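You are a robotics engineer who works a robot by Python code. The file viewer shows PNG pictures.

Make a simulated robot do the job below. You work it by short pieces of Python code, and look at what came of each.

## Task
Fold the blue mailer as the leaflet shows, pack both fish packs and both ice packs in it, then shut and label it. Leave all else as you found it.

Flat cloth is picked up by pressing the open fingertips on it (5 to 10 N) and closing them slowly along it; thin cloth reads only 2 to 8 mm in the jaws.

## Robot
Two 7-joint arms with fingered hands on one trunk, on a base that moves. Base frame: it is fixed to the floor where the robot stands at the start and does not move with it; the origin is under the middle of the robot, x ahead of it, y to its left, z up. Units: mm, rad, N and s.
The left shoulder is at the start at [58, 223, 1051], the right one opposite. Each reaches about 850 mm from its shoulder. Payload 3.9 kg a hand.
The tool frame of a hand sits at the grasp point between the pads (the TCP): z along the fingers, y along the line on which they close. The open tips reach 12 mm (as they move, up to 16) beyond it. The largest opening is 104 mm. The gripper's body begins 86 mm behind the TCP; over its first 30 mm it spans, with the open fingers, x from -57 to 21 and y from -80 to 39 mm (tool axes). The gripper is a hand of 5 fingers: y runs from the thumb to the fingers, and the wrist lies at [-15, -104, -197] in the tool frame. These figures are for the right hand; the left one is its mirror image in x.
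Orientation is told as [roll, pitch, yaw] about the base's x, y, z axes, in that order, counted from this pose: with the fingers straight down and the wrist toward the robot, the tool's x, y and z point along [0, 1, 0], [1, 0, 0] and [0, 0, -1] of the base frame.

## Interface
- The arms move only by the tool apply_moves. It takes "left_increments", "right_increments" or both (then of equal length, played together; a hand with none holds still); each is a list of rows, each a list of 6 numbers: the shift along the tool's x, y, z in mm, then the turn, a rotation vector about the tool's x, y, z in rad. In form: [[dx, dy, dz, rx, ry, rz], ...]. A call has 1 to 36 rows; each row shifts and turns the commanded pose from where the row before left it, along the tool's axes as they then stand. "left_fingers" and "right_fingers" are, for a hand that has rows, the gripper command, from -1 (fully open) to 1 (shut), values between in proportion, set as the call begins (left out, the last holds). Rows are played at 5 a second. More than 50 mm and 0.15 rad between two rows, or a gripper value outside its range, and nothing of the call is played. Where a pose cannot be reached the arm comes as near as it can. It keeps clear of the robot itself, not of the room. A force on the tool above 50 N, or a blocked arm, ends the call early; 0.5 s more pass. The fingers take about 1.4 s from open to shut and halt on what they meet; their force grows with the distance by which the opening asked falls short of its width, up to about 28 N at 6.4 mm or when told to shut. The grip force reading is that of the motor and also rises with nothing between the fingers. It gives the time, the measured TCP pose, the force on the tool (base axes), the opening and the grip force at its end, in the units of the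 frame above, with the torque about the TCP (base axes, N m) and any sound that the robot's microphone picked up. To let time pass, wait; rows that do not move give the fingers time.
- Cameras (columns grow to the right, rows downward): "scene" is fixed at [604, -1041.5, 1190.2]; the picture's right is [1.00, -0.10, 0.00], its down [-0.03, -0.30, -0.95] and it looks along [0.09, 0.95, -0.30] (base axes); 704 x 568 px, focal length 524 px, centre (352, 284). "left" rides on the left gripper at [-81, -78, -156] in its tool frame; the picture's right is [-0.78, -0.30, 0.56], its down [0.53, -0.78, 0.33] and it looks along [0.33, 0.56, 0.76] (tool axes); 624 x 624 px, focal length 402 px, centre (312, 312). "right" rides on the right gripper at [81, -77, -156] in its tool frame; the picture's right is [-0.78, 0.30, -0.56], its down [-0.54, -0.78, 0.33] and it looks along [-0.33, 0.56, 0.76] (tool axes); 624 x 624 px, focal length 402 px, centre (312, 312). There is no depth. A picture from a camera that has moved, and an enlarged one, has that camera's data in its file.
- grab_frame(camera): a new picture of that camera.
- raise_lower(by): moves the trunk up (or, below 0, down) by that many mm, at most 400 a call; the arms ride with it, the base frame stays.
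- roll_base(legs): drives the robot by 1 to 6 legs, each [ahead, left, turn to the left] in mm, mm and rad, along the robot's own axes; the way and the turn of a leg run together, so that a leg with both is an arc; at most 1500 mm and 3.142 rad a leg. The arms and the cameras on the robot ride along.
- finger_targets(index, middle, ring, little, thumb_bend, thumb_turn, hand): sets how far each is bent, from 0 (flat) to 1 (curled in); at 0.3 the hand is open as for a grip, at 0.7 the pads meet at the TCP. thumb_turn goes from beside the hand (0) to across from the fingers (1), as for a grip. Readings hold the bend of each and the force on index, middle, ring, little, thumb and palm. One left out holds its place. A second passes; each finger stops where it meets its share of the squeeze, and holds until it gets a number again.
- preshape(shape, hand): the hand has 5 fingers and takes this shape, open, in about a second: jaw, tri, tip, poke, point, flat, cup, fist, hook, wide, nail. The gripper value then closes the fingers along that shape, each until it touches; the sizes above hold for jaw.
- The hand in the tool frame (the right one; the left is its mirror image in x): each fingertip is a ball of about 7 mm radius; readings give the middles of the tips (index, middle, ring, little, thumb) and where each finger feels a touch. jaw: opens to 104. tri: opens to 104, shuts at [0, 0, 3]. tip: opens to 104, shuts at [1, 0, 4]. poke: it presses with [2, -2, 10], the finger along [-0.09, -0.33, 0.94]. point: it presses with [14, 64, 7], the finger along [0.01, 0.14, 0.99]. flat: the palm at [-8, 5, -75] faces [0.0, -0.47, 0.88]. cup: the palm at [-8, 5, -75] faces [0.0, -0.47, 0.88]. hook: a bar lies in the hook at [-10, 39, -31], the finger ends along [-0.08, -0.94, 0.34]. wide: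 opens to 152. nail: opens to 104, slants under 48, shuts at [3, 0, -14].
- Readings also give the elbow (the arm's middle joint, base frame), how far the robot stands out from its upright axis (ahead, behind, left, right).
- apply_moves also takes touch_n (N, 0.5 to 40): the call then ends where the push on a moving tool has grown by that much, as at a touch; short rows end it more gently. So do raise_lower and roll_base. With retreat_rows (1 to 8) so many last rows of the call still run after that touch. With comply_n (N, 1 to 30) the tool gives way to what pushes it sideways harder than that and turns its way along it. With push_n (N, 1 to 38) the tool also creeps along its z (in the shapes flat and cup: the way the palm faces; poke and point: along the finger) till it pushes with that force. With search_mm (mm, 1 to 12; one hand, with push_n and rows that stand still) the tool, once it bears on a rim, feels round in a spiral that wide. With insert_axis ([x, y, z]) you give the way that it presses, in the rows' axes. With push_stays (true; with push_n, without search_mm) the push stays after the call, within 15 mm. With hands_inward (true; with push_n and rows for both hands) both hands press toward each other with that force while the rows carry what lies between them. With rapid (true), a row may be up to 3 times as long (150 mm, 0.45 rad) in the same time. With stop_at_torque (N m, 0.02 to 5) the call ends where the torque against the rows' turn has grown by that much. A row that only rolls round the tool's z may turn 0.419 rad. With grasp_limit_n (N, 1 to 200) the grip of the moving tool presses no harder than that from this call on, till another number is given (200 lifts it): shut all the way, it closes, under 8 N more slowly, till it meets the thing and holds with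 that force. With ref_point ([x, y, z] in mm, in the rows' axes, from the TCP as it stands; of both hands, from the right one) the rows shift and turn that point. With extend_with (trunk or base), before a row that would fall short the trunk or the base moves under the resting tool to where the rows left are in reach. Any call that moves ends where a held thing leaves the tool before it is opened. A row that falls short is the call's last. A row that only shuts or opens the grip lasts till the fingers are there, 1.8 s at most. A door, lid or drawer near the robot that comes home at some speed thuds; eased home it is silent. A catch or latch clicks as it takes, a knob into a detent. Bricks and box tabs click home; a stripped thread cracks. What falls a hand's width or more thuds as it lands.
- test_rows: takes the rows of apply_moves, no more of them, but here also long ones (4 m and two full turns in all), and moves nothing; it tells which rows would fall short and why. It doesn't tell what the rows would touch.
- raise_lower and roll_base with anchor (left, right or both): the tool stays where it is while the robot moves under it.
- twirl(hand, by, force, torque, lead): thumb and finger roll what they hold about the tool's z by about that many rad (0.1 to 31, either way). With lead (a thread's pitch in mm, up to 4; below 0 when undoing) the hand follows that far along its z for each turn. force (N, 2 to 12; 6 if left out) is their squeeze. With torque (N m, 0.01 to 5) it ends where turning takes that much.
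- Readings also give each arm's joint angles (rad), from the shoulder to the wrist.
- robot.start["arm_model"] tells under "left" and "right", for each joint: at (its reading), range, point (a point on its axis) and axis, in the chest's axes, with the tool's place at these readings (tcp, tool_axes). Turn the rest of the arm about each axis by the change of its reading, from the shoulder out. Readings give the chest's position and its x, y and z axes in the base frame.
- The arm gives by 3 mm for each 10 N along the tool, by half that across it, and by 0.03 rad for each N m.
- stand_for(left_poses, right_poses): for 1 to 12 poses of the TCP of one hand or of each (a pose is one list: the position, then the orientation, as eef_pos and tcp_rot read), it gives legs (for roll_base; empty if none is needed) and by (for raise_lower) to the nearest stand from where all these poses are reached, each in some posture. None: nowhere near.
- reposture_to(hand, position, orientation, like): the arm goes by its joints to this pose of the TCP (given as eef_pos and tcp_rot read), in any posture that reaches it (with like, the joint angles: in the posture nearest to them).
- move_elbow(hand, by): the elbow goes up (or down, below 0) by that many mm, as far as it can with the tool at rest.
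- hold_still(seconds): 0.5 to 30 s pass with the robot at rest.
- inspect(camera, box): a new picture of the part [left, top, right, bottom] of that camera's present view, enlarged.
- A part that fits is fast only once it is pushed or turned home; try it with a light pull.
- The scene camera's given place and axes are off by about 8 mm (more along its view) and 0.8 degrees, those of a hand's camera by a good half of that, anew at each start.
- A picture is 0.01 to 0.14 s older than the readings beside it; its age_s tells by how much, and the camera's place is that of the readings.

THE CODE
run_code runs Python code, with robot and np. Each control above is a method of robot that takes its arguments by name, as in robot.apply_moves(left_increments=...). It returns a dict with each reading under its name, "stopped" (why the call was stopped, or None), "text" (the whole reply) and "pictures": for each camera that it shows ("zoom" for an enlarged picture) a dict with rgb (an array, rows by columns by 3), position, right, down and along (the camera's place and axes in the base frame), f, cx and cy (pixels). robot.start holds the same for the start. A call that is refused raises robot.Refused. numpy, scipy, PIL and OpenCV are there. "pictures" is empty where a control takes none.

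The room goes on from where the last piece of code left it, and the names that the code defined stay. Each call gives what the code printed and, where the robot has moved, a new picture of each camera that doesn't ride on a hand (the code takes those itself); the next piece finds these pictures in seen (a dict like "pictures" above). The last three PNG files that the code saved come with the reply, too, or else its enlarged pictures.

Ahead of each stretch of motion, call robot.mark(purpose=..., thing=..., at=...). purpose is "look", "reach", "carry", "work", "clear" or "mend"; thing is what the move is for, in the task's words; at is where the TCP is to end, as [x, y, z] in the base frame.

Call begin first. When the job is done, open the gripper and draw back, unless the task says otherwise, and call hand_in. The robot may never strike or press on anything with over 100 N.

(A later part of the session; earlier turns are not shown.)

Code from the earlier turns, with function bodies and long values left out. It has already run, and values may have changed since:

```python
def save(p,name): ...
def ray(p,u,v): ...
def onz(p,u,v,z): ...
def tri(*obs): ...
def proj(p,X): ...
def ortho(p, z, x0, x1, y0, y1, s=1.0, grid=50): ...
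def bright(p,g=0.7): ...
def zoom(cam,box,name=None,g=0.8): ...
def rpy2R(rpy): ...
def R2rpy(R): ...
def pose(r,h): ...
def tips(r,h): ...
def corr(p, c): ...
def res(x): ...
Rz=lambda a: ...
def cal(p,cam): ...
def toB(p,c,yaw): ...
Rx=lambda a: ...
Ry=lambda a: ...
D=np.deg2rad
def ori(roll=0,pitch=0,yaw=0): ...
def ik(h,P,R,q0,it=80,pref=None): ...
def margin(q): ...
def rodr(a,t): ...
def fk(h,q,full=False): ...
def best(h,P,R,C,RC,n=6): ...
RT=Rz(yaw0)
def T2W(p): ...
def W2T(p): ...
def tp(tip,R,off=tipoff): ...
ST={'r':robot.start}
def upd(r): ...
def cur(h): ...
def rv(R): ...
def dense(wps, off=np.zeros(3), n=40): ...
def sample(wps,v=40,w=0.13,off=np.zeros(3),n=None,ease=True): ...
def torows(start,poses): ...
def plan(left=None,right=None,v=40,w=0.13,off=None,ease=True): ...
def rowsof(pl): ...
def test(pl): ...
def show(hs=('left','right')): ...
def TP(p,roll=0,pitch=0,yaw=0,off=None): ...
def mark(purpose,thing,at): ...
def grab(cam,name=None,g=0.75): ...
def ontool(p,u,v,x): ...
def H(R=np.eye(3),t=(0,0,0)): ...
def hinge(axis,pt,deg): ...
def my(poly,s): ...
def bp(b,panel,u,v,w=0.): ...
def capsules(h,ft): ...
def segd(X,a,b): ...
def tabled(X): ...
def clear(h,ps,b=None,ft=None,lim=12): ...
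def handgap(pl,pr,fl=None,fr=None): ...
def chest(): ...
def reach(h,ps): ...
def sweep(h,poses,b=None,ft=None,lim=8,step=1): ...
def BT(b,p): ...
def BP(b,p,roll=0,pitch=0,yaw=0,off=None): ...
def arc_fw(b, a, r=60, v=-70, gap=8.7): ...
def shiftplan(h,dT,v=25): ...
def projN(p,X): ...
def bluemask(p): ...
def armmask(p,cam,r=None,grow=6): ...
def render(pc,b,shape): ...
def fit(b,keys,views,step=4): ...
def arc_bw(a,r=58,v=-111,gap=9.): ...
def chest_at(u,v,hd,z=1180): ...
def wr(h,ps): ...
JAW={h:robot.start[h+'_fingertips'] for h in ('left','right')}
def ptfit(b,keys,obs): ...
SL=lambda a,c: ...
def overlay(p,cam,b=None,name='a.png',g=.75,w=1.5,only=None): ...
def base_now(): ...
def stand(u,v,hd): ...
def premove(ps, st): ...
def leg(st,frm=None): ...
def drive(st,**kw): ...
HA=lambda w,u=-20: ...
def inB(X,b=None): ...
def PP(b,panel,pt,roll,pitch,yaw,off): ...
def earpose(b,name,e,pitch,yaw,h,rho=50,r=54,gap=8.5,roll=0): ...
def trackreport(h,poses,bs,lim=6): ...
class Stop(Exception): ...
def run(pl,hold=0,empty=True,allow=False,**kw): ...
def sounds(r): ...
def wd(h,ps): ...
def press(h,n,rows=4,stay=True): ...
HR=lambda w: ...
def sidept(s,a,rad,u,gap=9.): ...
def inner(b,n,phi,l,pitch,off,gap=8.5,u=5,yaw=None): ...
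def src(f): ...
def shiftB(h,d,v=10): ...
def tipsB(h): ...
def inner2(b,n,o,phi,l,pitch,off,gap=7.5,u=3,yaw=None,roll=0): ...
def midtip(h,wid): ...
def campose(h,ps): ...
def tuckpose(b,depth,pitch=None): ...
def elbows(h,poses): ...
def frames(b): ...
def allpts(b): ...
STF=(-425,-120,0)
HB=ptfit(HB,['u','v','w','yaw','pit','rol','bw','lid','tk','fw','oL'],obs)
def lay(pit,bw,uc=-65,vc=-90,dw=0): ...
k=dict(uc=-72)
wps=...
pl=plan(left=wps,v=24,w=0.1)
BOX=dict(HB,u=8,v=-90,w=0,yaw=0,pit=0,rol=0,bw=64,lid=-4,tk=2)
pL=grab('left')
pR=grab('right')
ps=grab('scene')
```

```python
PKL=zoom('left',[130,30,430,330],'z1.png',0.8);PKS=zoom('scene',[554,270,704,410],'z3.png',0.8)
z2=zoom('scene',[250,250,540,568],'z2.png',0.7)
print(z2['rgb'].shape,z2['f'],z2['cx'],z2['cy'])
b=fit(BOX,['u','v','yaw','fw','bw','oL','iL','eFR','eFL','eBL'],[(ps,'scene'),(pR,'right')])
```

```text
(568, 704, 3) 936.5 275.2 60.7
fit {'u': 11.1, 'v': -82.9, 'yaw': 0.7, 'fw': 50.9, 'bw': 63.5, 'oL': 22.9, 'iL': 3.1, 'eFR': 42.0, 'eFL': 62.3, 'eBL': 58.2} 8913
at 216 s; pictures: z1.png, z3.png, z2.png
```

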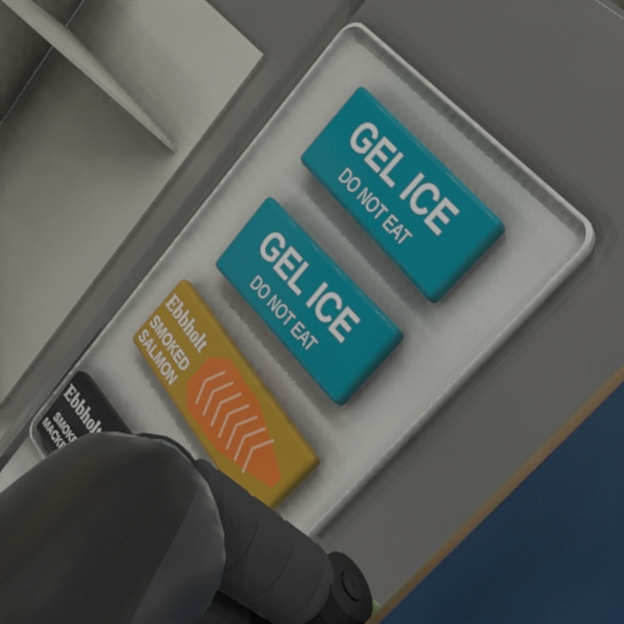

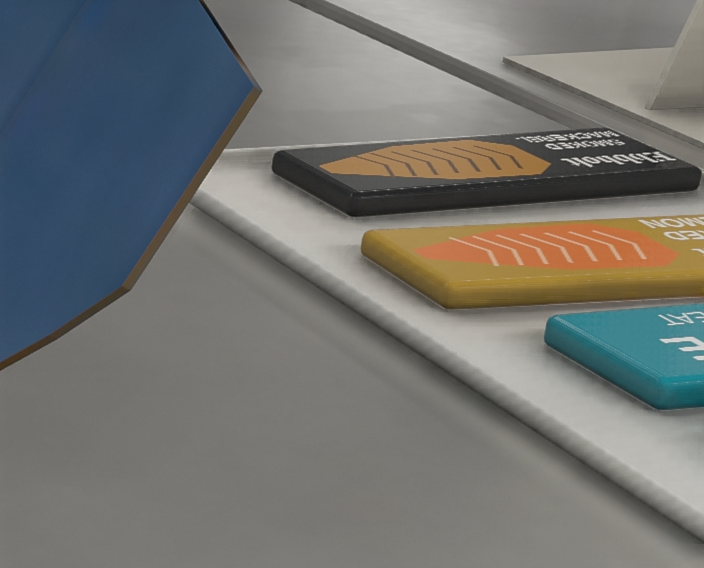

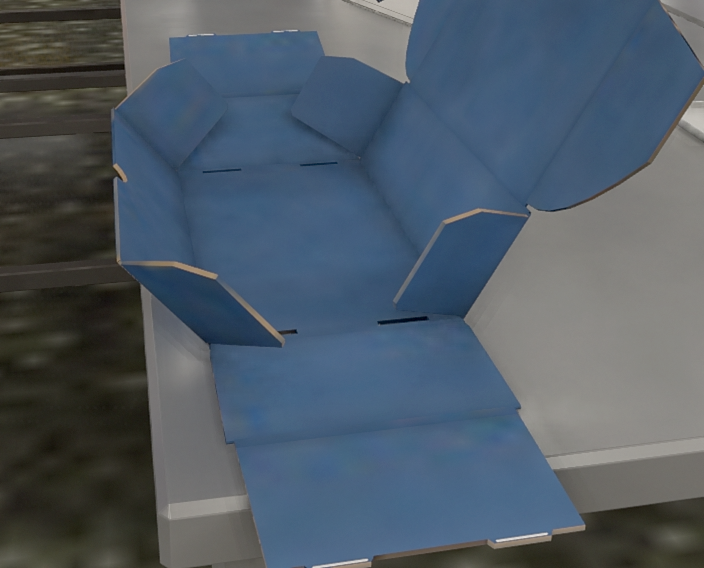

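```python
BOX.update(b)
obs=[(z2,'scene','base',(-42.3,120.6,1.5),(222,170)),(z2,'scene','base',(42.3,120.6,1.5),(319,163)),(z2,'scene','base',(42.3,-120.6,1.5),(403,320)),(z2,'scene','iR',(73.7,-294.5,1.5),(584,527)),(z2,'scene','oR',(81,-209,1.5),(521,407)),(z2,'scene','oR',(-81,-209,1.5),(226,442)),
(z2,'scene','fw',(-160.5,-124,0),(120,263)),(z2,'scene','fw',(-160.5,124,0),(113,110)),(z2,'scene','bw',(161,-124,0),(528,214)),(z2,'scene','eFR',(-143,-199.5,0),(216,276)),(z2,'scene','eFR',(-87,-199.5,0),(283,343)),(z2,'scene','eBR',(143,-199.5,0),(445,221)),(z2,'scene','eBR',(87,-199.5,0),(396,303)),
(z2,'scene','eFL',(-87,199.5,0),(225,101)),(z2,'scene','eBL',(87,199.5,0),(292,105)),(z2,'scene','iL',(-73.7,294.5,0),(170,38)),(z2,'scene','iL',(73.7,294.5,0),(317,31)),(pR,'right','iR',(-73.7,-294.5,0),(165,447)),(pR,'right','iL',(-73.7,294.5,0),(326,151))]
b=ptfit(BOX,['u','v','yaw','fw','bw','oL','eFR','eBR','eFL','eBL'],obs)
cl,cs=cal(PKL,'left'),cal(PKS,'scene')
for n,a,c in (('sal nr',(319,460),(446,285)),('ice2 nl',(339,404),(547,317)),('ice2 nr',(403,333),(657,383)),('mac fr',(81,371),(700,168))):
    x,e=tri((cl,*a),(cs,*c));print(n,W2T(x).round(1),e)
for z in (10,):
  for n,P4 in (('ice1',[(361,88),(301,160),(433,302),(504,228)]),('ice2',[(271,198),(216,263),(339,404),(403,333)]),('sal',[(184,280),(133,338),(319,460)]),('mac',[(81,371),(30,428)]),('tray',[(355,18),(600,238),(25,435)])):
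    print(n,[W2T(onz(cl,x,y,853.2+z))[:2].round(0).tolist() for x,y in P4])
  print('mac',[W2T(onz(cs,x,y,853.2+z))[:2].round(0).tolist() for x,y in ((274,153),(352,197),(700,168),(603,128))],'sal',[W2T(onz(cs,x,y,853.2+z))[:2].round(0).tolist() for x,y in ((363,232),(446,285))])
```

```text
ptfit {'u': 11.0, 'v': -85.3, 'yaw': 0.7, 'fw': 50.3, 'bw': 61.1, 'oL': 25.2, 'eFR': 41.3, 'eBR': 64.2, 'eFL': 60.2, 'eBL': 58.5} [ 0.  0. -0.  1.  0.  0.  0.  1. -0. -2. -0. -2. -1. -2. -0. -1.  3. -0. -0.  1. -0. -1.  0.  1. -1. -0.  0.  2.  1.  4. -0. -0. -0.  0.  1.  2. -0. -1.]
sal nr [440.2 -48.3  13.3] [0.2, 0.2]
ice2 nl [457.2 -78.3  12.8] [0.8, 0.8]
ice2 nr [ 456.7 -131.3   13.1] [0.1, 0.1]
mac fr [631.5  45.8  13.3] [0.4, 0.4]
ice1 [[599.0, -211.0], [600.0, -157.0], [458.0, -154.0], [457.0, -207.0]]
ice2 [[599.0, -128.0], [600.0, -75.0], [458.0, -77.0], [459.0, -131.0]]
sal [[613.0, -51.0], [616.0, 2.0], [442.0, -47.0]]
mac [[635.0, 48.0], [639.0, 107.0]]
tray [[638.0, -237.0], [410.0, -234.0], [639.0, 113.0]]
mac [[467.0, 98.0], [468.0, 45.0], [640.0, 54.0], [636.0, 106.0]] sal [[448.0, 10.0], [446.0, -42.0]]
at 216 s; pictures: none, as the robot has not moved
```

```python
BOX.update(b);BOX.update(v=-84.5,iL=3,lid=-2,tk=2,bw=62)
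def earpinch(b,name,a,e=90,r=52,rho=38,roll=0,dv=0,pitch=0):
    su=-1 if name[1]=='F' else 1;sv=1 if name[2]=='L' else -1
    bb=dict(b,**{name:e,('fw' if su<0 else 'bw'):a})
    P,R=PP(bb,name,(su*(80+r),sv*(124+rho),0),roll,pitch,-90*sv,np.array([0,0,2.]))
    return P+RT@Rz(D(b['yaw']))@np.array([0,dv,0]),R
gF=earpinch(BOX,'eFR',BOX['fw'],roll=-30)
g0=earpinch(BOX,'eFR',BOX['fw'],roll=-30,dv=-24)
wps=[(g0[0]-g0[1][:,2]*110+RT@np.array([0,-30,20]),g0[1]),(g0[0]-g0[1][:,2]*50,g0[1]),g0]
pl=plan(right=wps,v=42);test(pl);sweep('right',pl['right'],BOX,JAW['right'],lim=15)
print(inB(gF[0]),wd('right',g0),elbows('right',pl['right'])[-1])
# later poses for the same hand
seq=[earpinch(BOX,'eFR',a,roll=a-80) for a in (50,70,90)]+[earpinch(BOX,'eBR',a,rho=46,roll=60-a) for a in (62,90)]
pl2=plan(right=wps+seq,v=60,w=.2);r=robot.test_rows(**rowsof(pl2));print(r['text'][:300]);print(elbows('right',pl2['right'])[-1])
```

```text
TEST 11 right hand would fall short: row 6, 7 (row 6: joint 4 at its end (1 is at the shoulder); short by 33.0 mm and 0.07 rad; another posture of the arm reaches the last pose; with extend_with the robot looks for a place from which the rows are in reach)
right fingertips at the last pose, as now bent (base frame): [[583.0, -480.0, 933.0], [594.0, -583.0, 972.0], [605.0, -585.0, 984.0], [614.0, -583.0, 994.0], [582.0, -547.0, 930.0]]
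 clearance right {'thumb2-eFR': (12.0, 10), 'thumb3-eFR': (14.0, 10)}
[ -85.  -124.    64.3] 307 ([-376.0, -523.0, 145.0], 0, [0.06, 0.61, -0.43, 2.26, -2.32, 1.17, 2.12])
right hand would fall short: row 4, 5, 6 (row 4: joint 4 at its end (1 is at the shoulder); short by 28.0 mm and 0.07 rad; another posture of the arm reaches the last pose; with extend_with the robot looks for a place from which the rows are in reach)
right fingertips at the last pose, as now bent (
([-237.0, -542.0, 222.0], 0, [0.68, 0.71, -1.0, 1.83, -2.12, 0.84, 2.26])
at 216 s; pictures: scene
```

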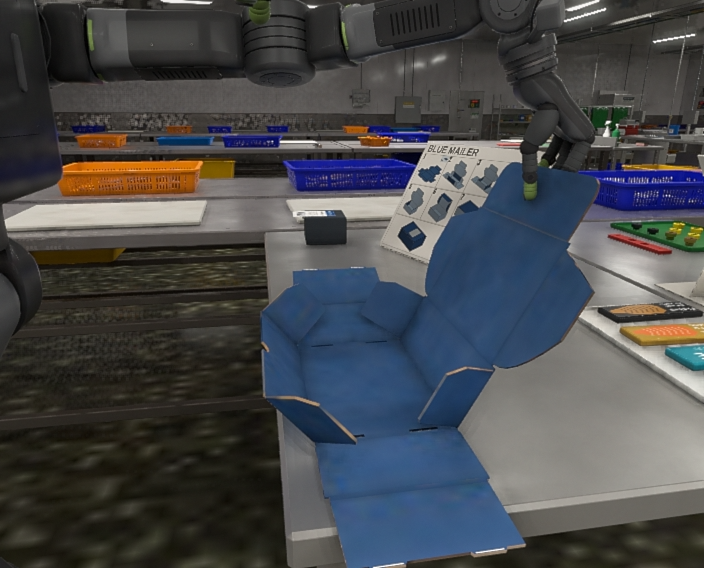

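```python
gF=earpinch(BOX,'eFR',BOX['fw'],roll=-25)
g0=earpinch(BOX,'eFR',BOX['fw'],roll=-25,dv=-22)
wps=[BP(BOX,(-92,-175,175),-12,0,90),BP(BOX,(-92,-148,110),-22,0,90),g0]
pl=plan(right=wps,v=42);r=robot.test_rows(**rowsof(pl));print(r['text'][:200]);sweep('right',pl['right'],BOX,JAW['right'],lim=15)
seq=[earpinch(BOX,'eFR',a,roll=a-75) for a in (50,70,90)]+[earpinch(BOX,'eBR',a,rho=46,roll=60-a) for a in (62,90)]
pl2=plan(right=wps+seq,v=60,w=.2);r2=robot.test_rows(**rowsof(pl2));print(r2['text'][:200])
if 'every row' in r['text']:
    mark('reach','right front ear of the mailer',gF[0])
    r=upd(robot.preshape(shape='jaw',hand='right'));sounds(r)
    pl=plan(right=wps,v=42);run(pl,empty=False);show()
    pR=grab('right');overlay(pR,'right',BOX,'r.png');print(tipsB('right'))
```

```text
every row is in reach
right fingertips at the last pose, as now bent (base frame): [[585.0, -478.0, 935.0], [599.0, -580.0, 974.0], [611.0, -582.0, 985.0], [620.0, -580.0, 994.0], [584.0, -545.0, 933.
 clearance right {'thumb2-eFR': (9.6, 9), 'thumb3-eFR': (11.6, 9)}
every row is in reach
right fingertips at the last pose, as now bent (base frame): [[698.0, -446.0, 921.0], [709.0, -549.0, 960.0], [721.0, -550.0, 972.0], [729.0, -549.0, 982.0], [698.0, -512.0, 918.
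left T [223.3 -84.5 240.1] rpy [  0.   16.1 -10.1] F [ 0.4 -0.5  1. ] w 0.1 ff [12.9, 3.2, 2.4, 1.0, 19.7, 0.1] q [ 1.58  0.01 -1.34  0.6   1.24 -1.37  0.41]
right T [ -74.7 -231.3   65.9] rpy [-25.   -0.2  90.7] F [0.  0.1 0.2] w 95.8 ff [0.0, 0.0, 0.0, 0.1, 0.0, 0.1] q [ 0.42  0.89 -0.86  2.24 -2.22  0.94  2.44]
t 219.5 stopped: None
[[-91.8, -86.1, 60.6], [-75.7, -85.6, 67.3], [-62.8, -86.8, 78.0], [-56.4, -90.0, 101.7], [-87.0, -205.6, 64.5]]
at 220 s; pictures: scene, r.png
```

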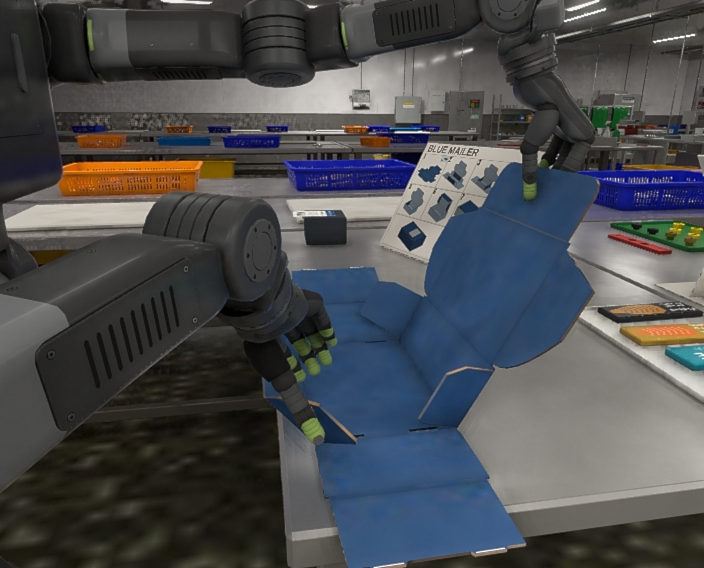

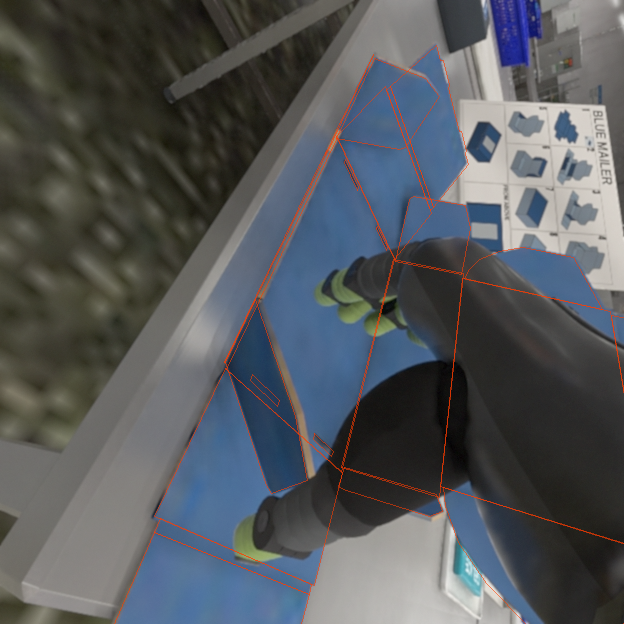

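```python
pl=plan(right=[gF],v=4.5)
mark('work','right front ear of the mailer',gF[0])
run(pl,empty=False,hold=2,right_fingers=1.0,grasp_limit_n=20);show();print(tipsB('right'))
pR=grab('right');ps=grab('scene');BOX['eFR']=90
overlay(pR,'right',BOX,'r.png');overlay(ps,'scene',BOX,'s.png')
```

```text
left T [223.2 -84.4 240.1] rpy [  0.   16.1 -10.1] F [0.  0.6 0.8] w 0.1 ff [13.0, 3.3, 2.3, 1.0, 19.8, 0.0] q [ 1.58  0.01 -1.34  0.6   1.24 -1.37  0.41]
right T [ -70.3 -210.9   62.9] rpy [-24.9   0.3  90.7] F [-0.1 -0.9  0.1] w 44.1 ff [0.0, 0.1, 0.1, 0.0, 0.4, 0.0] q [ 0.44  0.81 -0.88  2.22 -2.28  1.    2.48]
t 222.1 stopped: None
[[-87.7, -101.2, 56.6], [-71.2, -98.5, 63.2], [-58.3, -98.1, 72.8], [-49.1, -94.4, 91.8], [-81.2, -159.0, 60.4]]
at 222 s; pictures: scene, r.png, s.png
```

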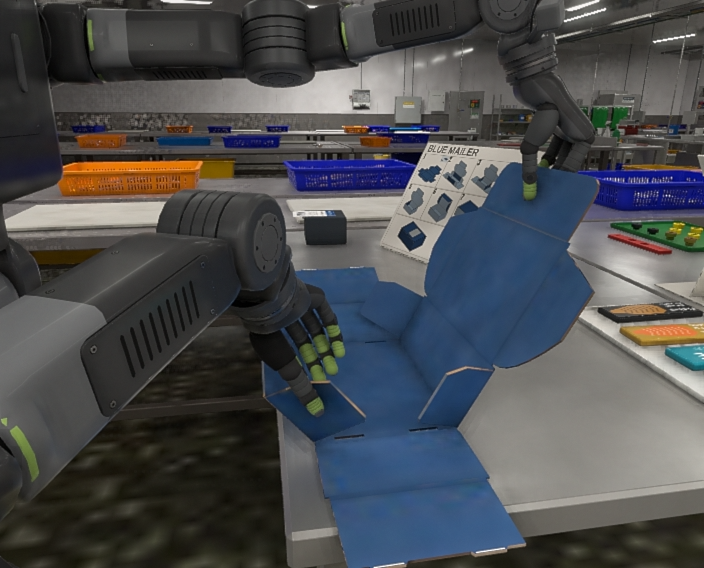

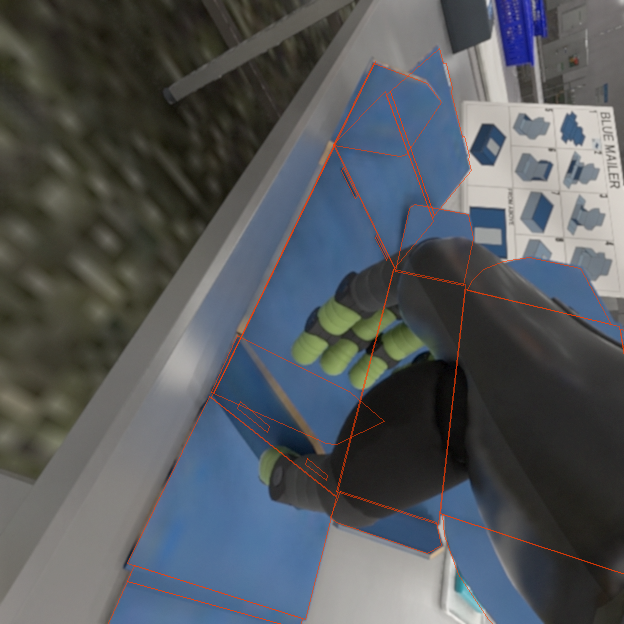

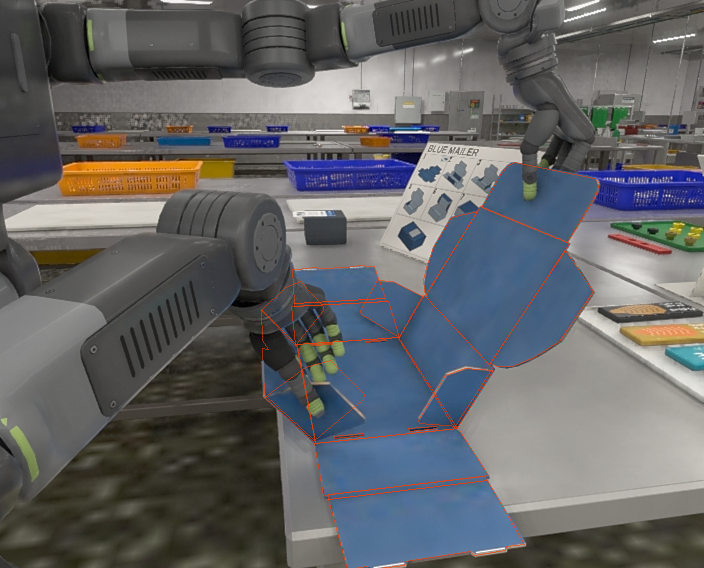

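```python
r=upd(robot.apply_moves(right_increments=[[0]*6],right_fingers=1.0));sounds(r);show(['right']);print(tipsB('right'),r['right_bend'],r['right_finger_force'])
pR=grab('right');overlay(pR,'right',BOX,'r.png')
```

```text
right T [ -71.4 -210.7   65.1] rpy [-25.    0.2  90.6] F [ 0.4 -0.3  3.3] w 0.1 ff [12.8, 4.0, 0.1, 0.0, 15.7, 0.1] q [ 0.44  0.81 -0.88  2.22 -2.28  1.    2.48]
t 224.6 stopped: None
[[-88.2, -126.2, 59.7], [-73.5, -126.1, 68.1], [-60.2, -125.1, 76.3], [-50.9, -124.0, 93.8], [-83.1, -140.0, 64.9]] [0.71, 0.73, 0.72, 0.72, 0.62, 1.0] 20.1
at 225 s; pictures: scene, r.png
```

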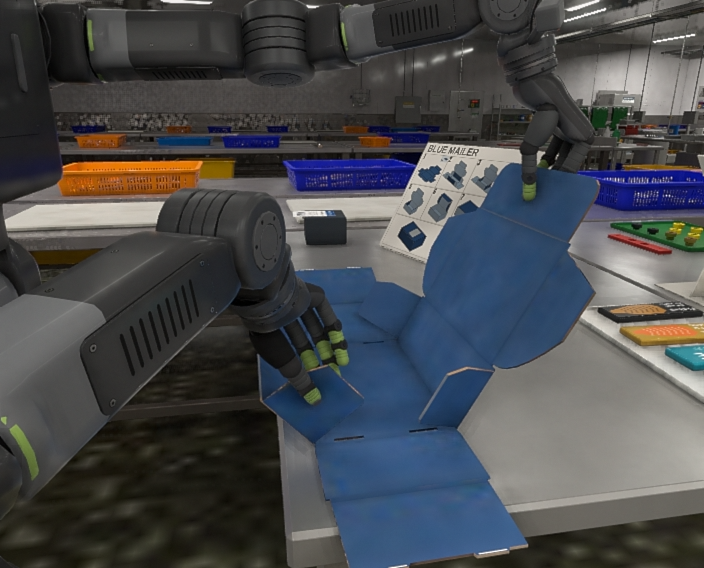

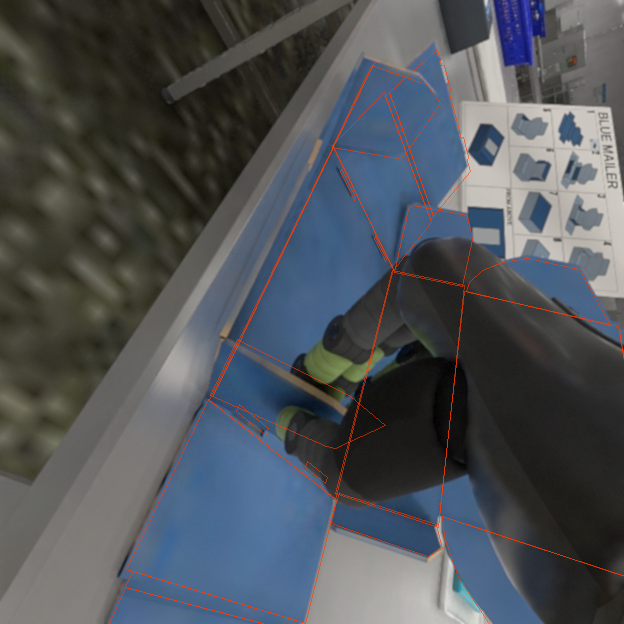

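```python
ps=seen['scene']
obs=[(pR,'right','fw',(-160.5,-124,0),(222,338)),(pR,'right','fw',(-160.5,124,0),(363,58)),(pR,'right','oR',(-81,-209,1.5),(121,576)),(pR,'right','base',(-80,-127.5,1.5),(207,402)),(pR,'right','iL',(-73.7,294.5,0),(435,42)),(pR,'right','fw',(-150,0,0),(318,158)),
(ps,'scene','iR',(73.7,-294.5,1.5),(526,545)),(ps,'scene','base',(42.3,-120.6,1.5),(423,427)),(ps,'scene','base',(-42.3,-120.6,1.5),(349,437)),(ps,'scene','iL',(73.7,294.5,0),(372,267)),(ps,'scene','eFR',(-87,-199.5,0),(364,400)),(ps,'scene','eFR',(-143,-199.5,0),(329,365))]
b=ptfit(dict(BOX,eFR=77),['u','v','yaw','fw','eFR'],obs);BOX.update(b)
Fi=np.linalg.inv(frames(BOX)['eFR']);print([(Fi@np.r_[t,1])[:3].round(1) for t in tips(ST['r'],'right')])
overlay(pR,'right',BOX,'r.png')
```

```text
ptfit {'u': 7.4, 'v': -85.9, 'yaw': 1.6, 'fw': 48.1, 'eFR': 82.2} [ 4. -2.  2. -4.  2.  1. -1.  2. -0.  1. -7.  9. -0. -0. -1.  3. -1.  1. -1.  1. -1. -1. -2.  1.]
[array([-130.1, -159.7,    5.4]), array([-126.5, -176.1,    7.5]), array([-123.8, -191.3,   10.4]), array([-130.5, -209.7,   13.9]), array([-130.7, -168.6,   -7.4])]
at 225 s; pictures: r.png
```

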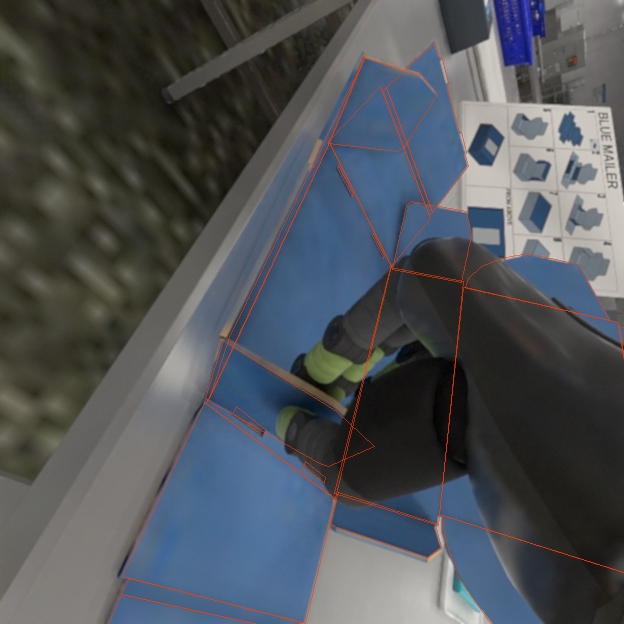

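```python
def hsR(b,eta,sig,s=1):
    e,g_=D(eta),D(sig);z=np.array([0,-s*np.cos(e),-np.sin(e)]);y=np.cos(g_)*np.array([1.,0,0])+np.sin(g_)*np.array([0,-s*np.sin(e),np.cos(e)])
    return RT@Rz(D(b['yaw']))@np.stack([np.cross(y,z),y,z],1)
I60={'left':np.array([-5.3,36.5,3.5]),'right':np.array([5.5,36.5,3.5])}
FT60={'left':[[-5.1,36.2,4.1],[11.5,36.2,3.8],[27.1,37.5,-0.5],[41.1,39.4,-11.8],[-0.1,-38,2.9]]}
FT60['right']=[[-x,y,z] for x,y,z in FT60['left']]
def raisepose(b,n,al,phi,l,eta,sig,u=-40,gap=8.5):
    s=1 if n=='L' else -1;h='left' if s>0 else 'right'
    R=hsR(b,eta,sig,s);return bp(dict(b,**{'o'+n:al,'i'+n:phi}),'i'+n,u,s*(212+l),-gap)-R@I60[h],R
sched=[(24,3,62,18,0),(38,4,62,22,12),(54,5,61,30,36),(70,7,60,39,64),(87,9,58,48,90)]
rw=[raisepose(BOX,'L',*s_) for s_ in sched]
for s_,p_ in zip(sched,rw): print(s_,inB(p_[0]),wd('left',p_),clear('left',p_,dict(BOX,oL=s_[0],iL=s_[1]),FT60['left'],lim=8))
P,R=cur('left')
under=raisepose(BOX,'L',24,3,62,18,0,gap=14);out=raisepose(BOX,'L',24,3,108,18,0,gap=22)
wps=[(P-R[:,2]*50+RT@np.array([-15,0,0]),R),TP((90,90,290),-25,5,-5),(out[0]+RT@np.array([10,10,90]),hsR(BOX,28,0)),out,under]
pl=plan(left=wps,v=42,w=0.13);r=robot.test_rows(**rowsof(pl));print(len(pl['left']),r['text'][:200]);sweep('left',pl['left'][2:],BOX,FT60['left'],lim=12)
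pl2=plan(left=wps+rw,v=60,w=.2);print(robot.test_rows(**rowsof(pl2))['text'][:200]);print(elbows('left',pl2['left'])[-1])
```

```text
(24, 3, 62, 18, 0) [-76.5 268.8  49.3] 472 {'index3-iL': 0.3, 'index2-iL': 1.5}
(38, 4, 62, 22, 12) [-74.6 253.9  75. ] 457 {'index3-iL': 0.2, 'index2-iL': 3.5}
(54, 5, 61, 30, 36) [-66.4 231.8  94. ] 460 {'index3-iL': 0.1, 'index2-iL': 3.9}
(70, 7, 60, 39, 64) [-51.2 203.  109.2] 472 {'index3-iL': -0.0, 'index2-iL': 5.0, 'middle3-iL': 5.8, 'middle2-iL': 6.8}
(87, 9, 58, 48, 90) [-34.7 163.8 119.5] 481 {'index3-iL': -0.0, 'middle3-iL': 0.3, 'ring3-iL': 2.5, 'middle2-iL': 3.8, 'ring2-iL': 6.4, 'index2-iL': 7.3}
18 every row is in reach
left fingertips at the last pose, as now bent (base frame): [[588.0, -162.0, 902.0], [585.0, -158.0, 887.0], [583.0, -149.0, 873.0], [581.0, -132.0, 862.0], [575.0, -160.0, 898.0
 clearance left {'middle3-tk': (-1.8, 0), 'ring3-tk': (-0.9, 0), 'index3-tk': (1.3, 0), 'little3-table': (4.9, 15), 'little2-table': (7.9, 15), 'index3-iL': (8.8, 15), 'little3-tk': (9.4, 0), 'index2-iL': (10.4, 15), 'little1-table': (12.0, 15)}
every row is in reach
left fingertips at the last pose, as now bent (base frame): [[630.0, -267.0, 974.0], [646.0, -264.0, 973.0], [661.0, -258.0, 975.0], [676.0, -248.0, 984.0], [634.0, -256.0, 967.0
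([-324.0, 298.0, 165.0], 0, [0.26, 0.64, -0.12, 1.54, 2.02, -1.5, -1.4])
at 225 s; pictures: scene
```

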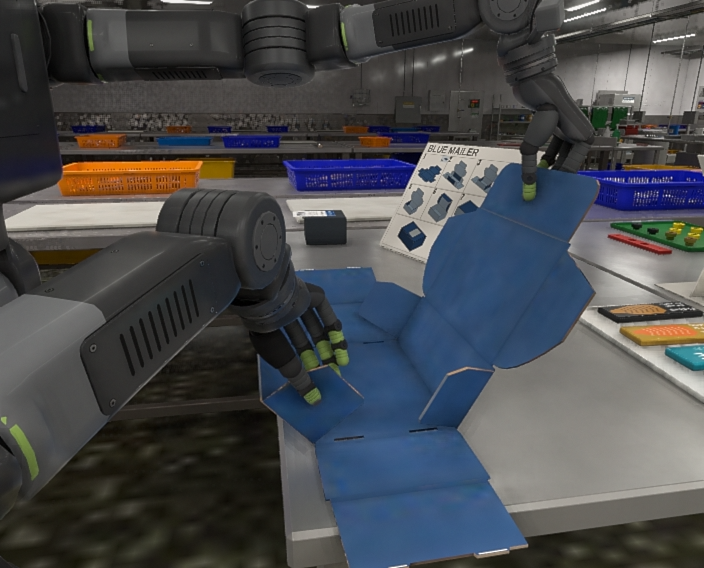

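```python
under=raisepose(BOX,'L',24,3,66,18,0,gap=12);out=raisepose(BOX,'L',24,3,108,18,0,gap=19)
P,R=cur('left')
wps=[(P+RT@np.array([-4,8,50]),RT@ori(0,8,-10)),TP((170,50,325),-12,4,-8),TP((50,180,240),-40,0,-3),(out[0]+RT@np.array([5,8,50]),hsR(BOX,24,0)),out,under]
pl=plan(left=wps,v=42,w=0.13);r=robot.test_rows(**rowsof(pl));print(len(pl['left']),r['text'][:200]);sweep('left',pl['left'],BOX,FT60['left'],lim=12)
if 'every row' in r['text']:
    mark('work','right front ear of the mailer',cur('right')[0])
    press('right',7,rows=3)
    mark('reach','left side wall of the mailer',under[0])
    r=upd(robot.apply_moves(left_increments=[[0]*6],left_fingers=-0.15));sounds(r)
    pl=plan(left=wps,v=42,w=0.13);run(pl);show()
    pL=grab('left');overlay(pL,'left',BOX,'l.png');print(tipsB('left'))
```

```text
18 every row is in reach
left fingertips at the last pose, as now bent (base frame): [[587.0, -160.0, 905.0], [585.0, -155.0, 890.0], [582.0, -146.0, 876.0], [580.0, -129.0, 865.0], [574.0, -158.0, 901.0
 clearance left {'index3-iL': (6.9, 17), 'little3-table': (8.5, 17), 'index2-iL': (8.5, 17), 'index3-tk': (11.4, 1), 'little2-table': (11.5, 17)}
left T [-73.6 185.8  48.5] rpy [-72.   -0.2   1.5] F [-0.7  0.6  0.2] w 57.9 ff [0.0, 0.1, 0.1, 0.0, 0.0, 0.0] q [-0.28  0.58  0.28  1.54  2.   -1.11 -0.23]
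right T [ -72.2 -208.9   64.8] rpy [-25.2   0.3  90.7] F [ 0.8 -1.1  7.9] w 0.4 ff [10.5, 5.6, 0.1, 0.0, 16.9, 0.0] q [ 0.43  0.8  -0.88  2.21 -2.29  1.    2.47]
t 232.8 stopped: None
[[-36.6, 267.7, 53.1], [-36.6, 273.9, 37.5], [-37.0, 282.0, 22.4], [-33.1, 297.8, 12.4], [-111.8, 270.7, 47.5]]
at 233 s; pictures: scene, l.png
```

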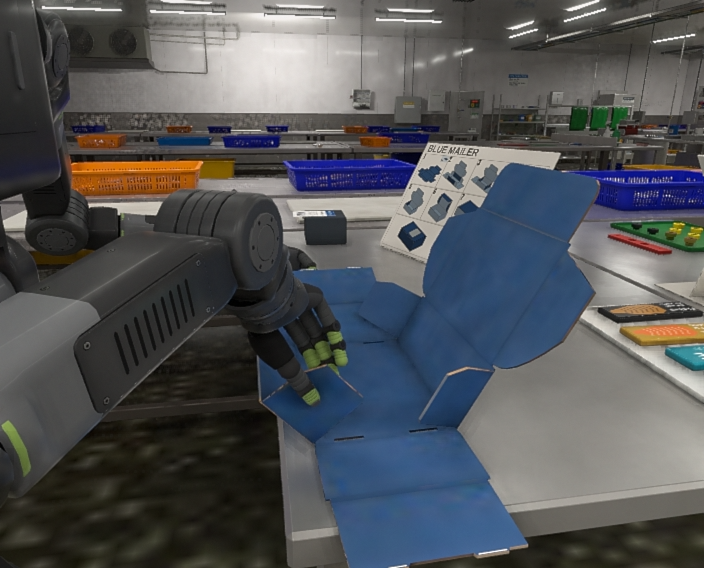

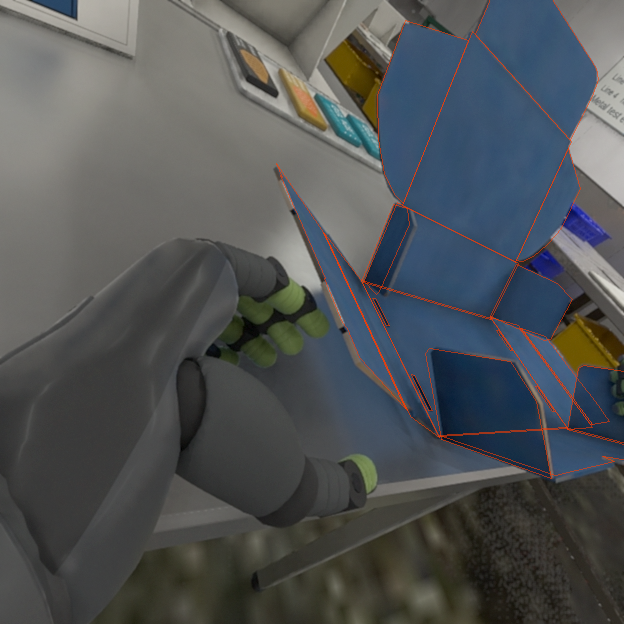

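```python
sched=[(27,3,64,19,2),(40,4,63,23,14),(55,5,62,30,37),(70,6,61,39,64),(85,8,60,48,90)]
rw=[raisepose(BOX,'L',*s_) for s_ in sched]
pl=plan(left=rw,v=20,w=0.12,off={'left':I60['left']});print(len(pl['left']))
mark('work','left side wall of the mailer',rw[-1][0])
run(pl);show();print(tipsB('left'))
BOX.update(oL=85,iL=8,eFL=87,eBL=87)
pL=grab('left');overlay(pL,'left',BOX,'l.png');pR=grab('right');overlay(pR,'right',BOX,'r.png')
```

```text
15
left T [-33.9  81.1 122.3] rpy [ -0.2 -42.3 -88. ] F [0.9 1.8 0.2] w 59.5 ff [0.1, 0.7, 0.0, 0.0, 0.0, 0.0] q [ 0.24  0.52  0.04  1.52  1.9  -1.64 -1.35]
right T [ -69.4 -209.1   63.8] rpy [-25.    0.3  90.7] F [ 0.7 -0.9  6.4] w 1.5 ff [9.2, 6.4, 0.0, 0.1, 16.5, 0.0] q [ 0.44  0.8  -0.88  2.21 -2.29  1.    2.47]
t 236.9 stopped: None
[[-42.5, 137.9, 143.8], [-25.8, 138.7, 144.6], [-8.9, 141.2, 146.4], [5.5, 146.5, 157.8], [-37.0, 194.3, 94.0]]
at 237 s; pictures: scene, l.png, r.png
```

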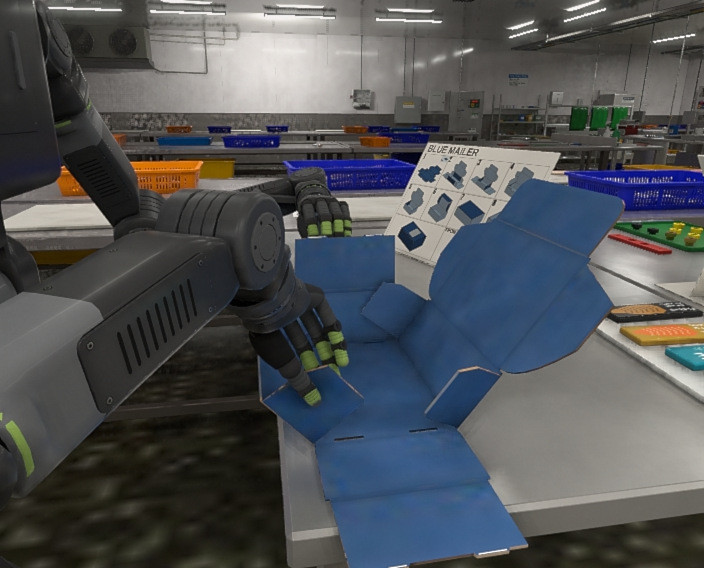

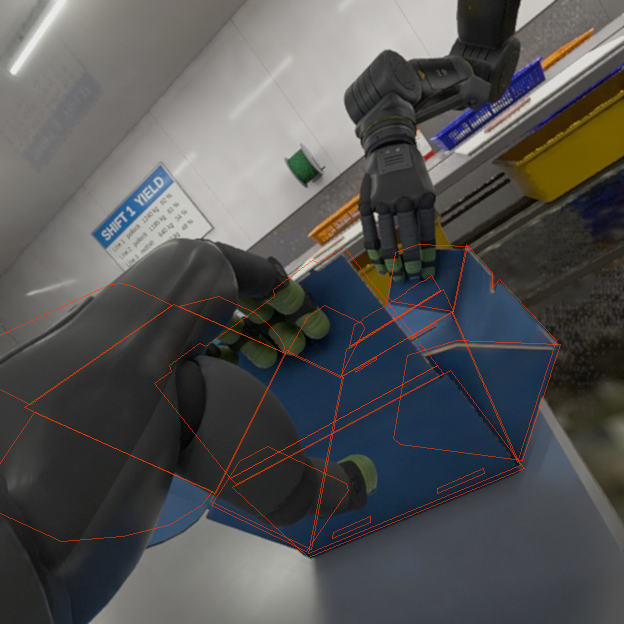

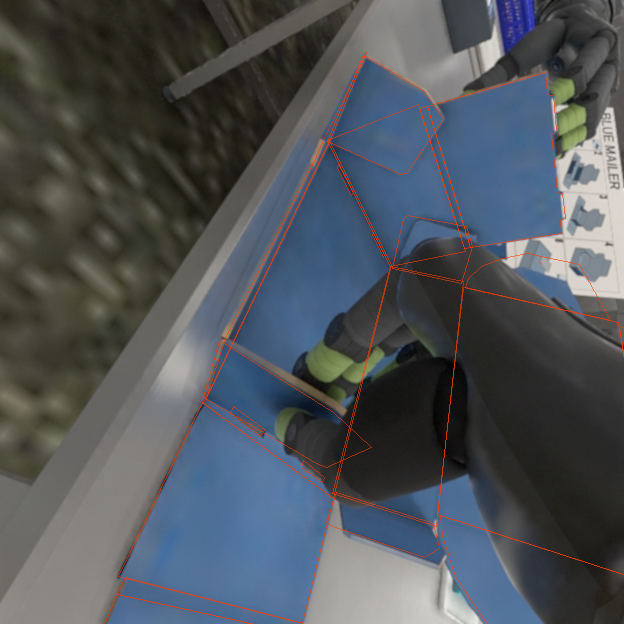

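```python
b=fit(BOX,['bw'],[(seen['scene'],'scene')]);BOX.update(b)
def about(b,ps,panel,deg):
    B=frames(b)['base'];ax=(0,1,0) if panel=='fw' else (0,-1,0);pt=(-80,0,0) if panel=='fw' else (80,0,0)
    M=B@hinge(ax,pt,deg)@np.linalg.inv(B);return M[:3,:3]@ps[0]+M[:3,3],M[:3,:3]@ps[1]
def swing(h,panel,deg,n,push,**kw):
    ps=cur(h);poses=[about(BOX,ps,panel,deg*(i+1)/n) for i in range(n)]
    ax=[float(x) for x in poses[n//2][1].T@np.array([0,0,-1.])]
    r=upd(robot.apply_moves(**{h+'_increments':torows(ps,poses)},push_n=push,insert_axis=ax,**kw));sounds(r);return r
mark('work','front wall of the mailer',about(BOX,cur('right'),'fw',42)[0])
swing('right','fw',22,5,5,push_stays=True);show();print(tipsB('right'))
BOX['fw']=70
pL=grab('left');overlay(pL,'left',BOX,'l.png',only=['fw','oL','eFL','eFR','base']);pR=grab('right');overlay(pR,'right',BOX,'r.png')
```

```text
fit {'bw': 54.2} 5362
left T [-32.9  83.  121.5] rpy [ -0.2 -42.3 -88. ] F [ 0.7  1.1 -0.2] w 59.6 ff [0.0, 0.6, 0.0, 0.1, 0.1, 0.0] q [ 0.24  0.52  0.04  1.52  1.9  -1.64 -1.35]
right T [ -45.2 -208.5   60.6] rpy [-3.1  0.8 90.7] F [ 1.3 -1.   4.5] w 1.3 ff [9.2, 6.2, 0.1, 0.0, 16.3, 0.1] q [ 0.64  0.67 -0.88  1.88 -1.86  1.25  2.41]
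t 238.4 stopped: None
[[-60.6, -122.6, 56.9], [-46.0, -124.6, 60.0], [-29.9, -121.4, 62.2], [-14.6, -120.3, 74.9], [-55.8, -134.9, 59.0]]
at 238 s; pictures: scene, l.png, r.png
```

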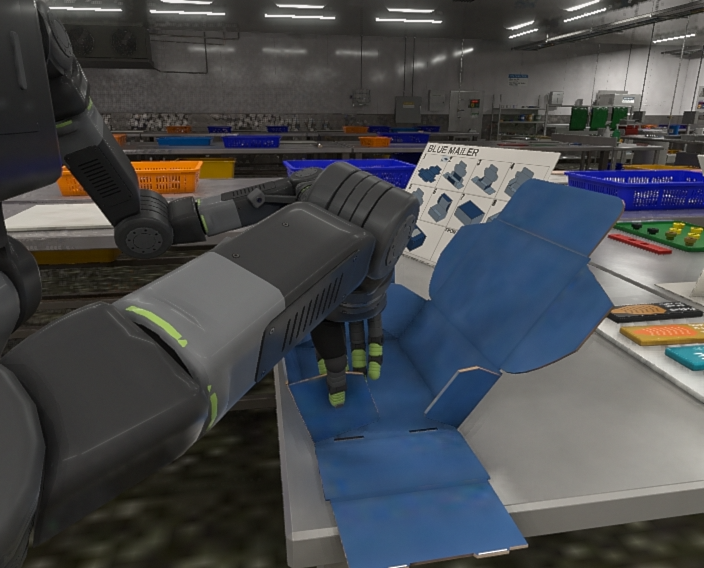

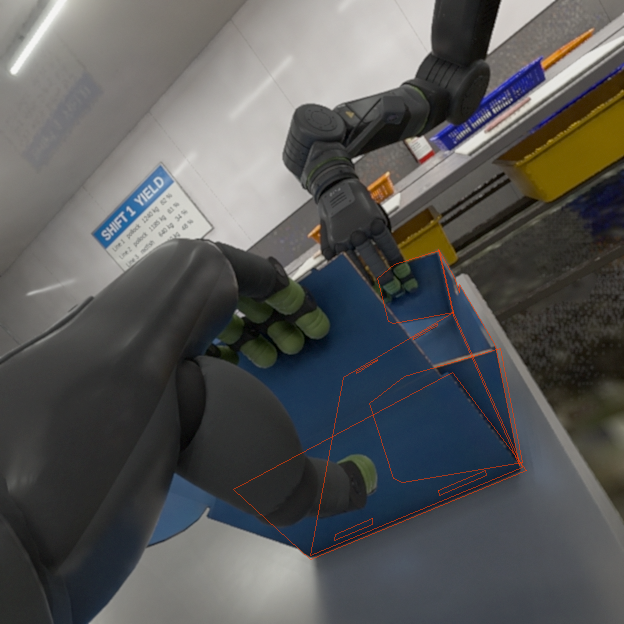

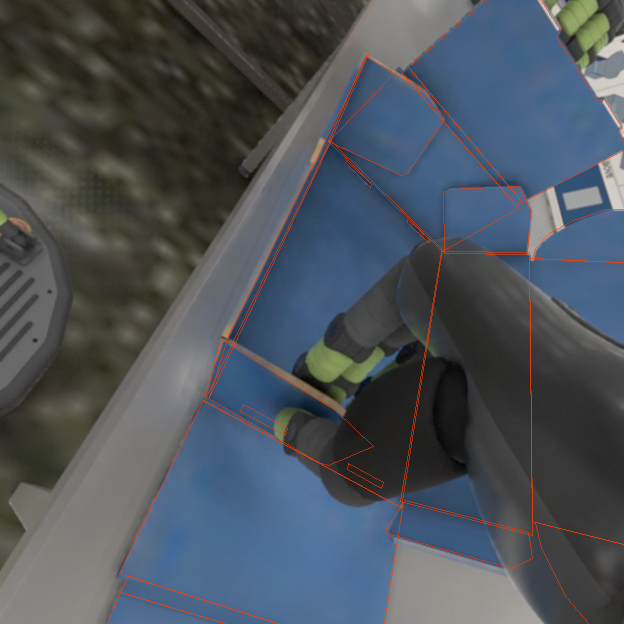

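```python
swing('right','fw',20,5,4,push_stays=True)
press('right',9,rows=3);show();print(tipsB('right'))
BOX['fw']=90
pL=grab('left');overlay(pL,'left',BOX,'l.png',only=['fw','oL','eFL','eFR','base']);pR=grab('right');overlay(pR,'right',BOX,'r.png')
z1=zoom('left',[400,320,560,480],'z1.png',0.7)
```

```text
left T [-32.7  83.  121.3] rpy [ -0.4 -42.2 -87.9] F [0.4 0.2 0.6] w 59.6 ff [0.0, 0.4, 0.0, 0.0, 0.0, 0.1] q [ 0.24  0.52  0.04  1.52  1.9  -1.64 -1.35]
right T [ -25.1 -207.5   49.6] rpy [16.8  0.7 91.2] F [ 3.3 -1.3  7.3] w 1.8 ff [9.2, 6.1, 0.1, 0.1, 16.5, 0.0] q [ 0.78  0.51 -0.9   1.47 -1.61  1.47  2.34]
t 240.9 stopped: None
[[-41.4, -122.1, 47.6], [-26.6, -123.5, 46.5], [-10.7, -120.8, 42.2], [7.9, -119.7, 49.0], [-37.0, -134.7, 48.3]]
at 241 s; pictures: scene, l.png, r.png, z1.png
```

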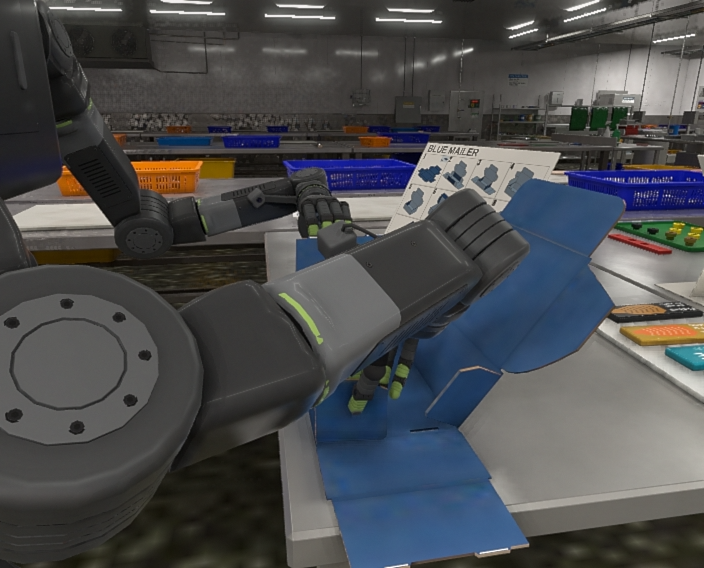

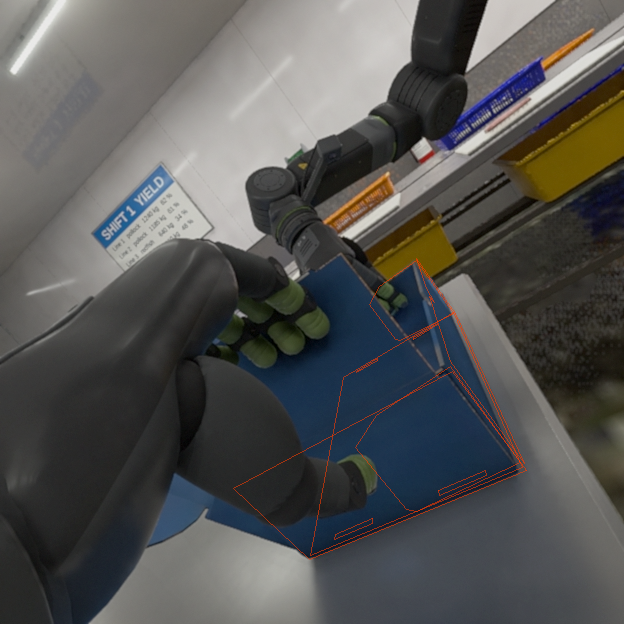

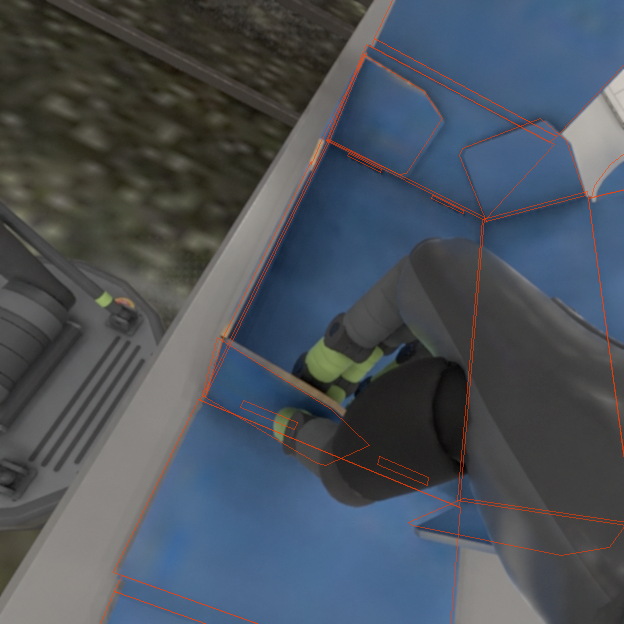

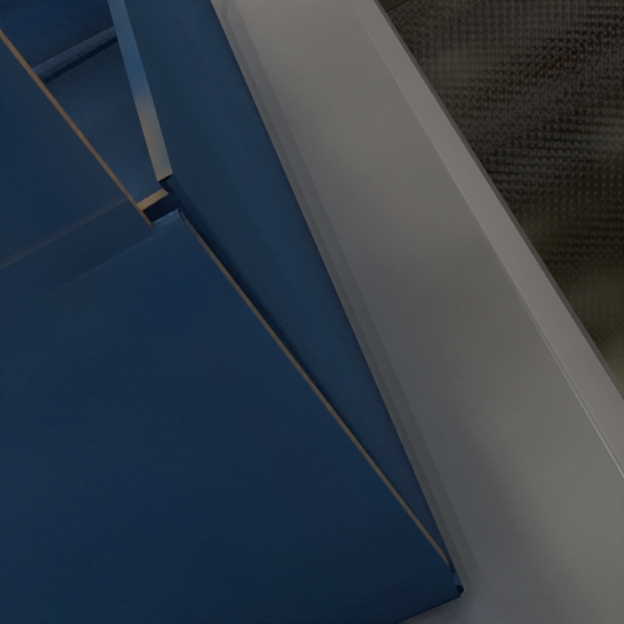

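```python
sched=[(90.5,14,59,48,90),(90.5,28,57,49,90),(90.5,42,54,50,90),(90.5,56,51,51,90)]
rw=[raisepose(BOX,'L',*s_,u=-42,gap=8) for s_ in sched]
pl=plan(left=rw,v=6,w=0.12,off={'left':I60['left']});print(len(pl['left']))
mark('work','left inner wall of the mailer',rw[-1][0])
run(pl,allow=True,touch_n=6);show();print(tipsB('left'))
BOX.update(oL=90.5,iL=56,eFL=90,eBL=102)
pL=grab('left');overlay(pL,'left',BOX,'l.png',only=['fw','oL','iL','eFR','base','bw']);pR=grab('right');overlay(pR,'right',BOX,'r.png')
```

```text
11
left T [-31.   31.9  98.9] rpy [  0.4 -39.3 -88.9] F [-0.5  1.4  2.9] w 59.2 ff [0.0, 2.9, 0.1, 0.0, 0.1, 0.0] q [ 0.24  0.45 -0.05  1.58  1.78 -1.55 -1.34]
right T [ -26.5 -207.9   47.5] rpy [17.   0.8 91.3] F [ 0.8 -0.9 10. ] w 0.8 ff [9.0, 4.4, 0.0, 0.0, 14.8, 0.0] q [ 0.78  0.5  -0.9   1.46 -1.61  1.46  2.34]
t 244.0 stopped: None
[[-41.4, 87.5, 118.8], [-24.6, 87.3, 119.4], [-7.8, 90.4, 121.8], [6.6, 95.0, 133.6], [-35.0, 146.4, 72.0]]
at 244 s; pictures: scene, l.png, r.png
```

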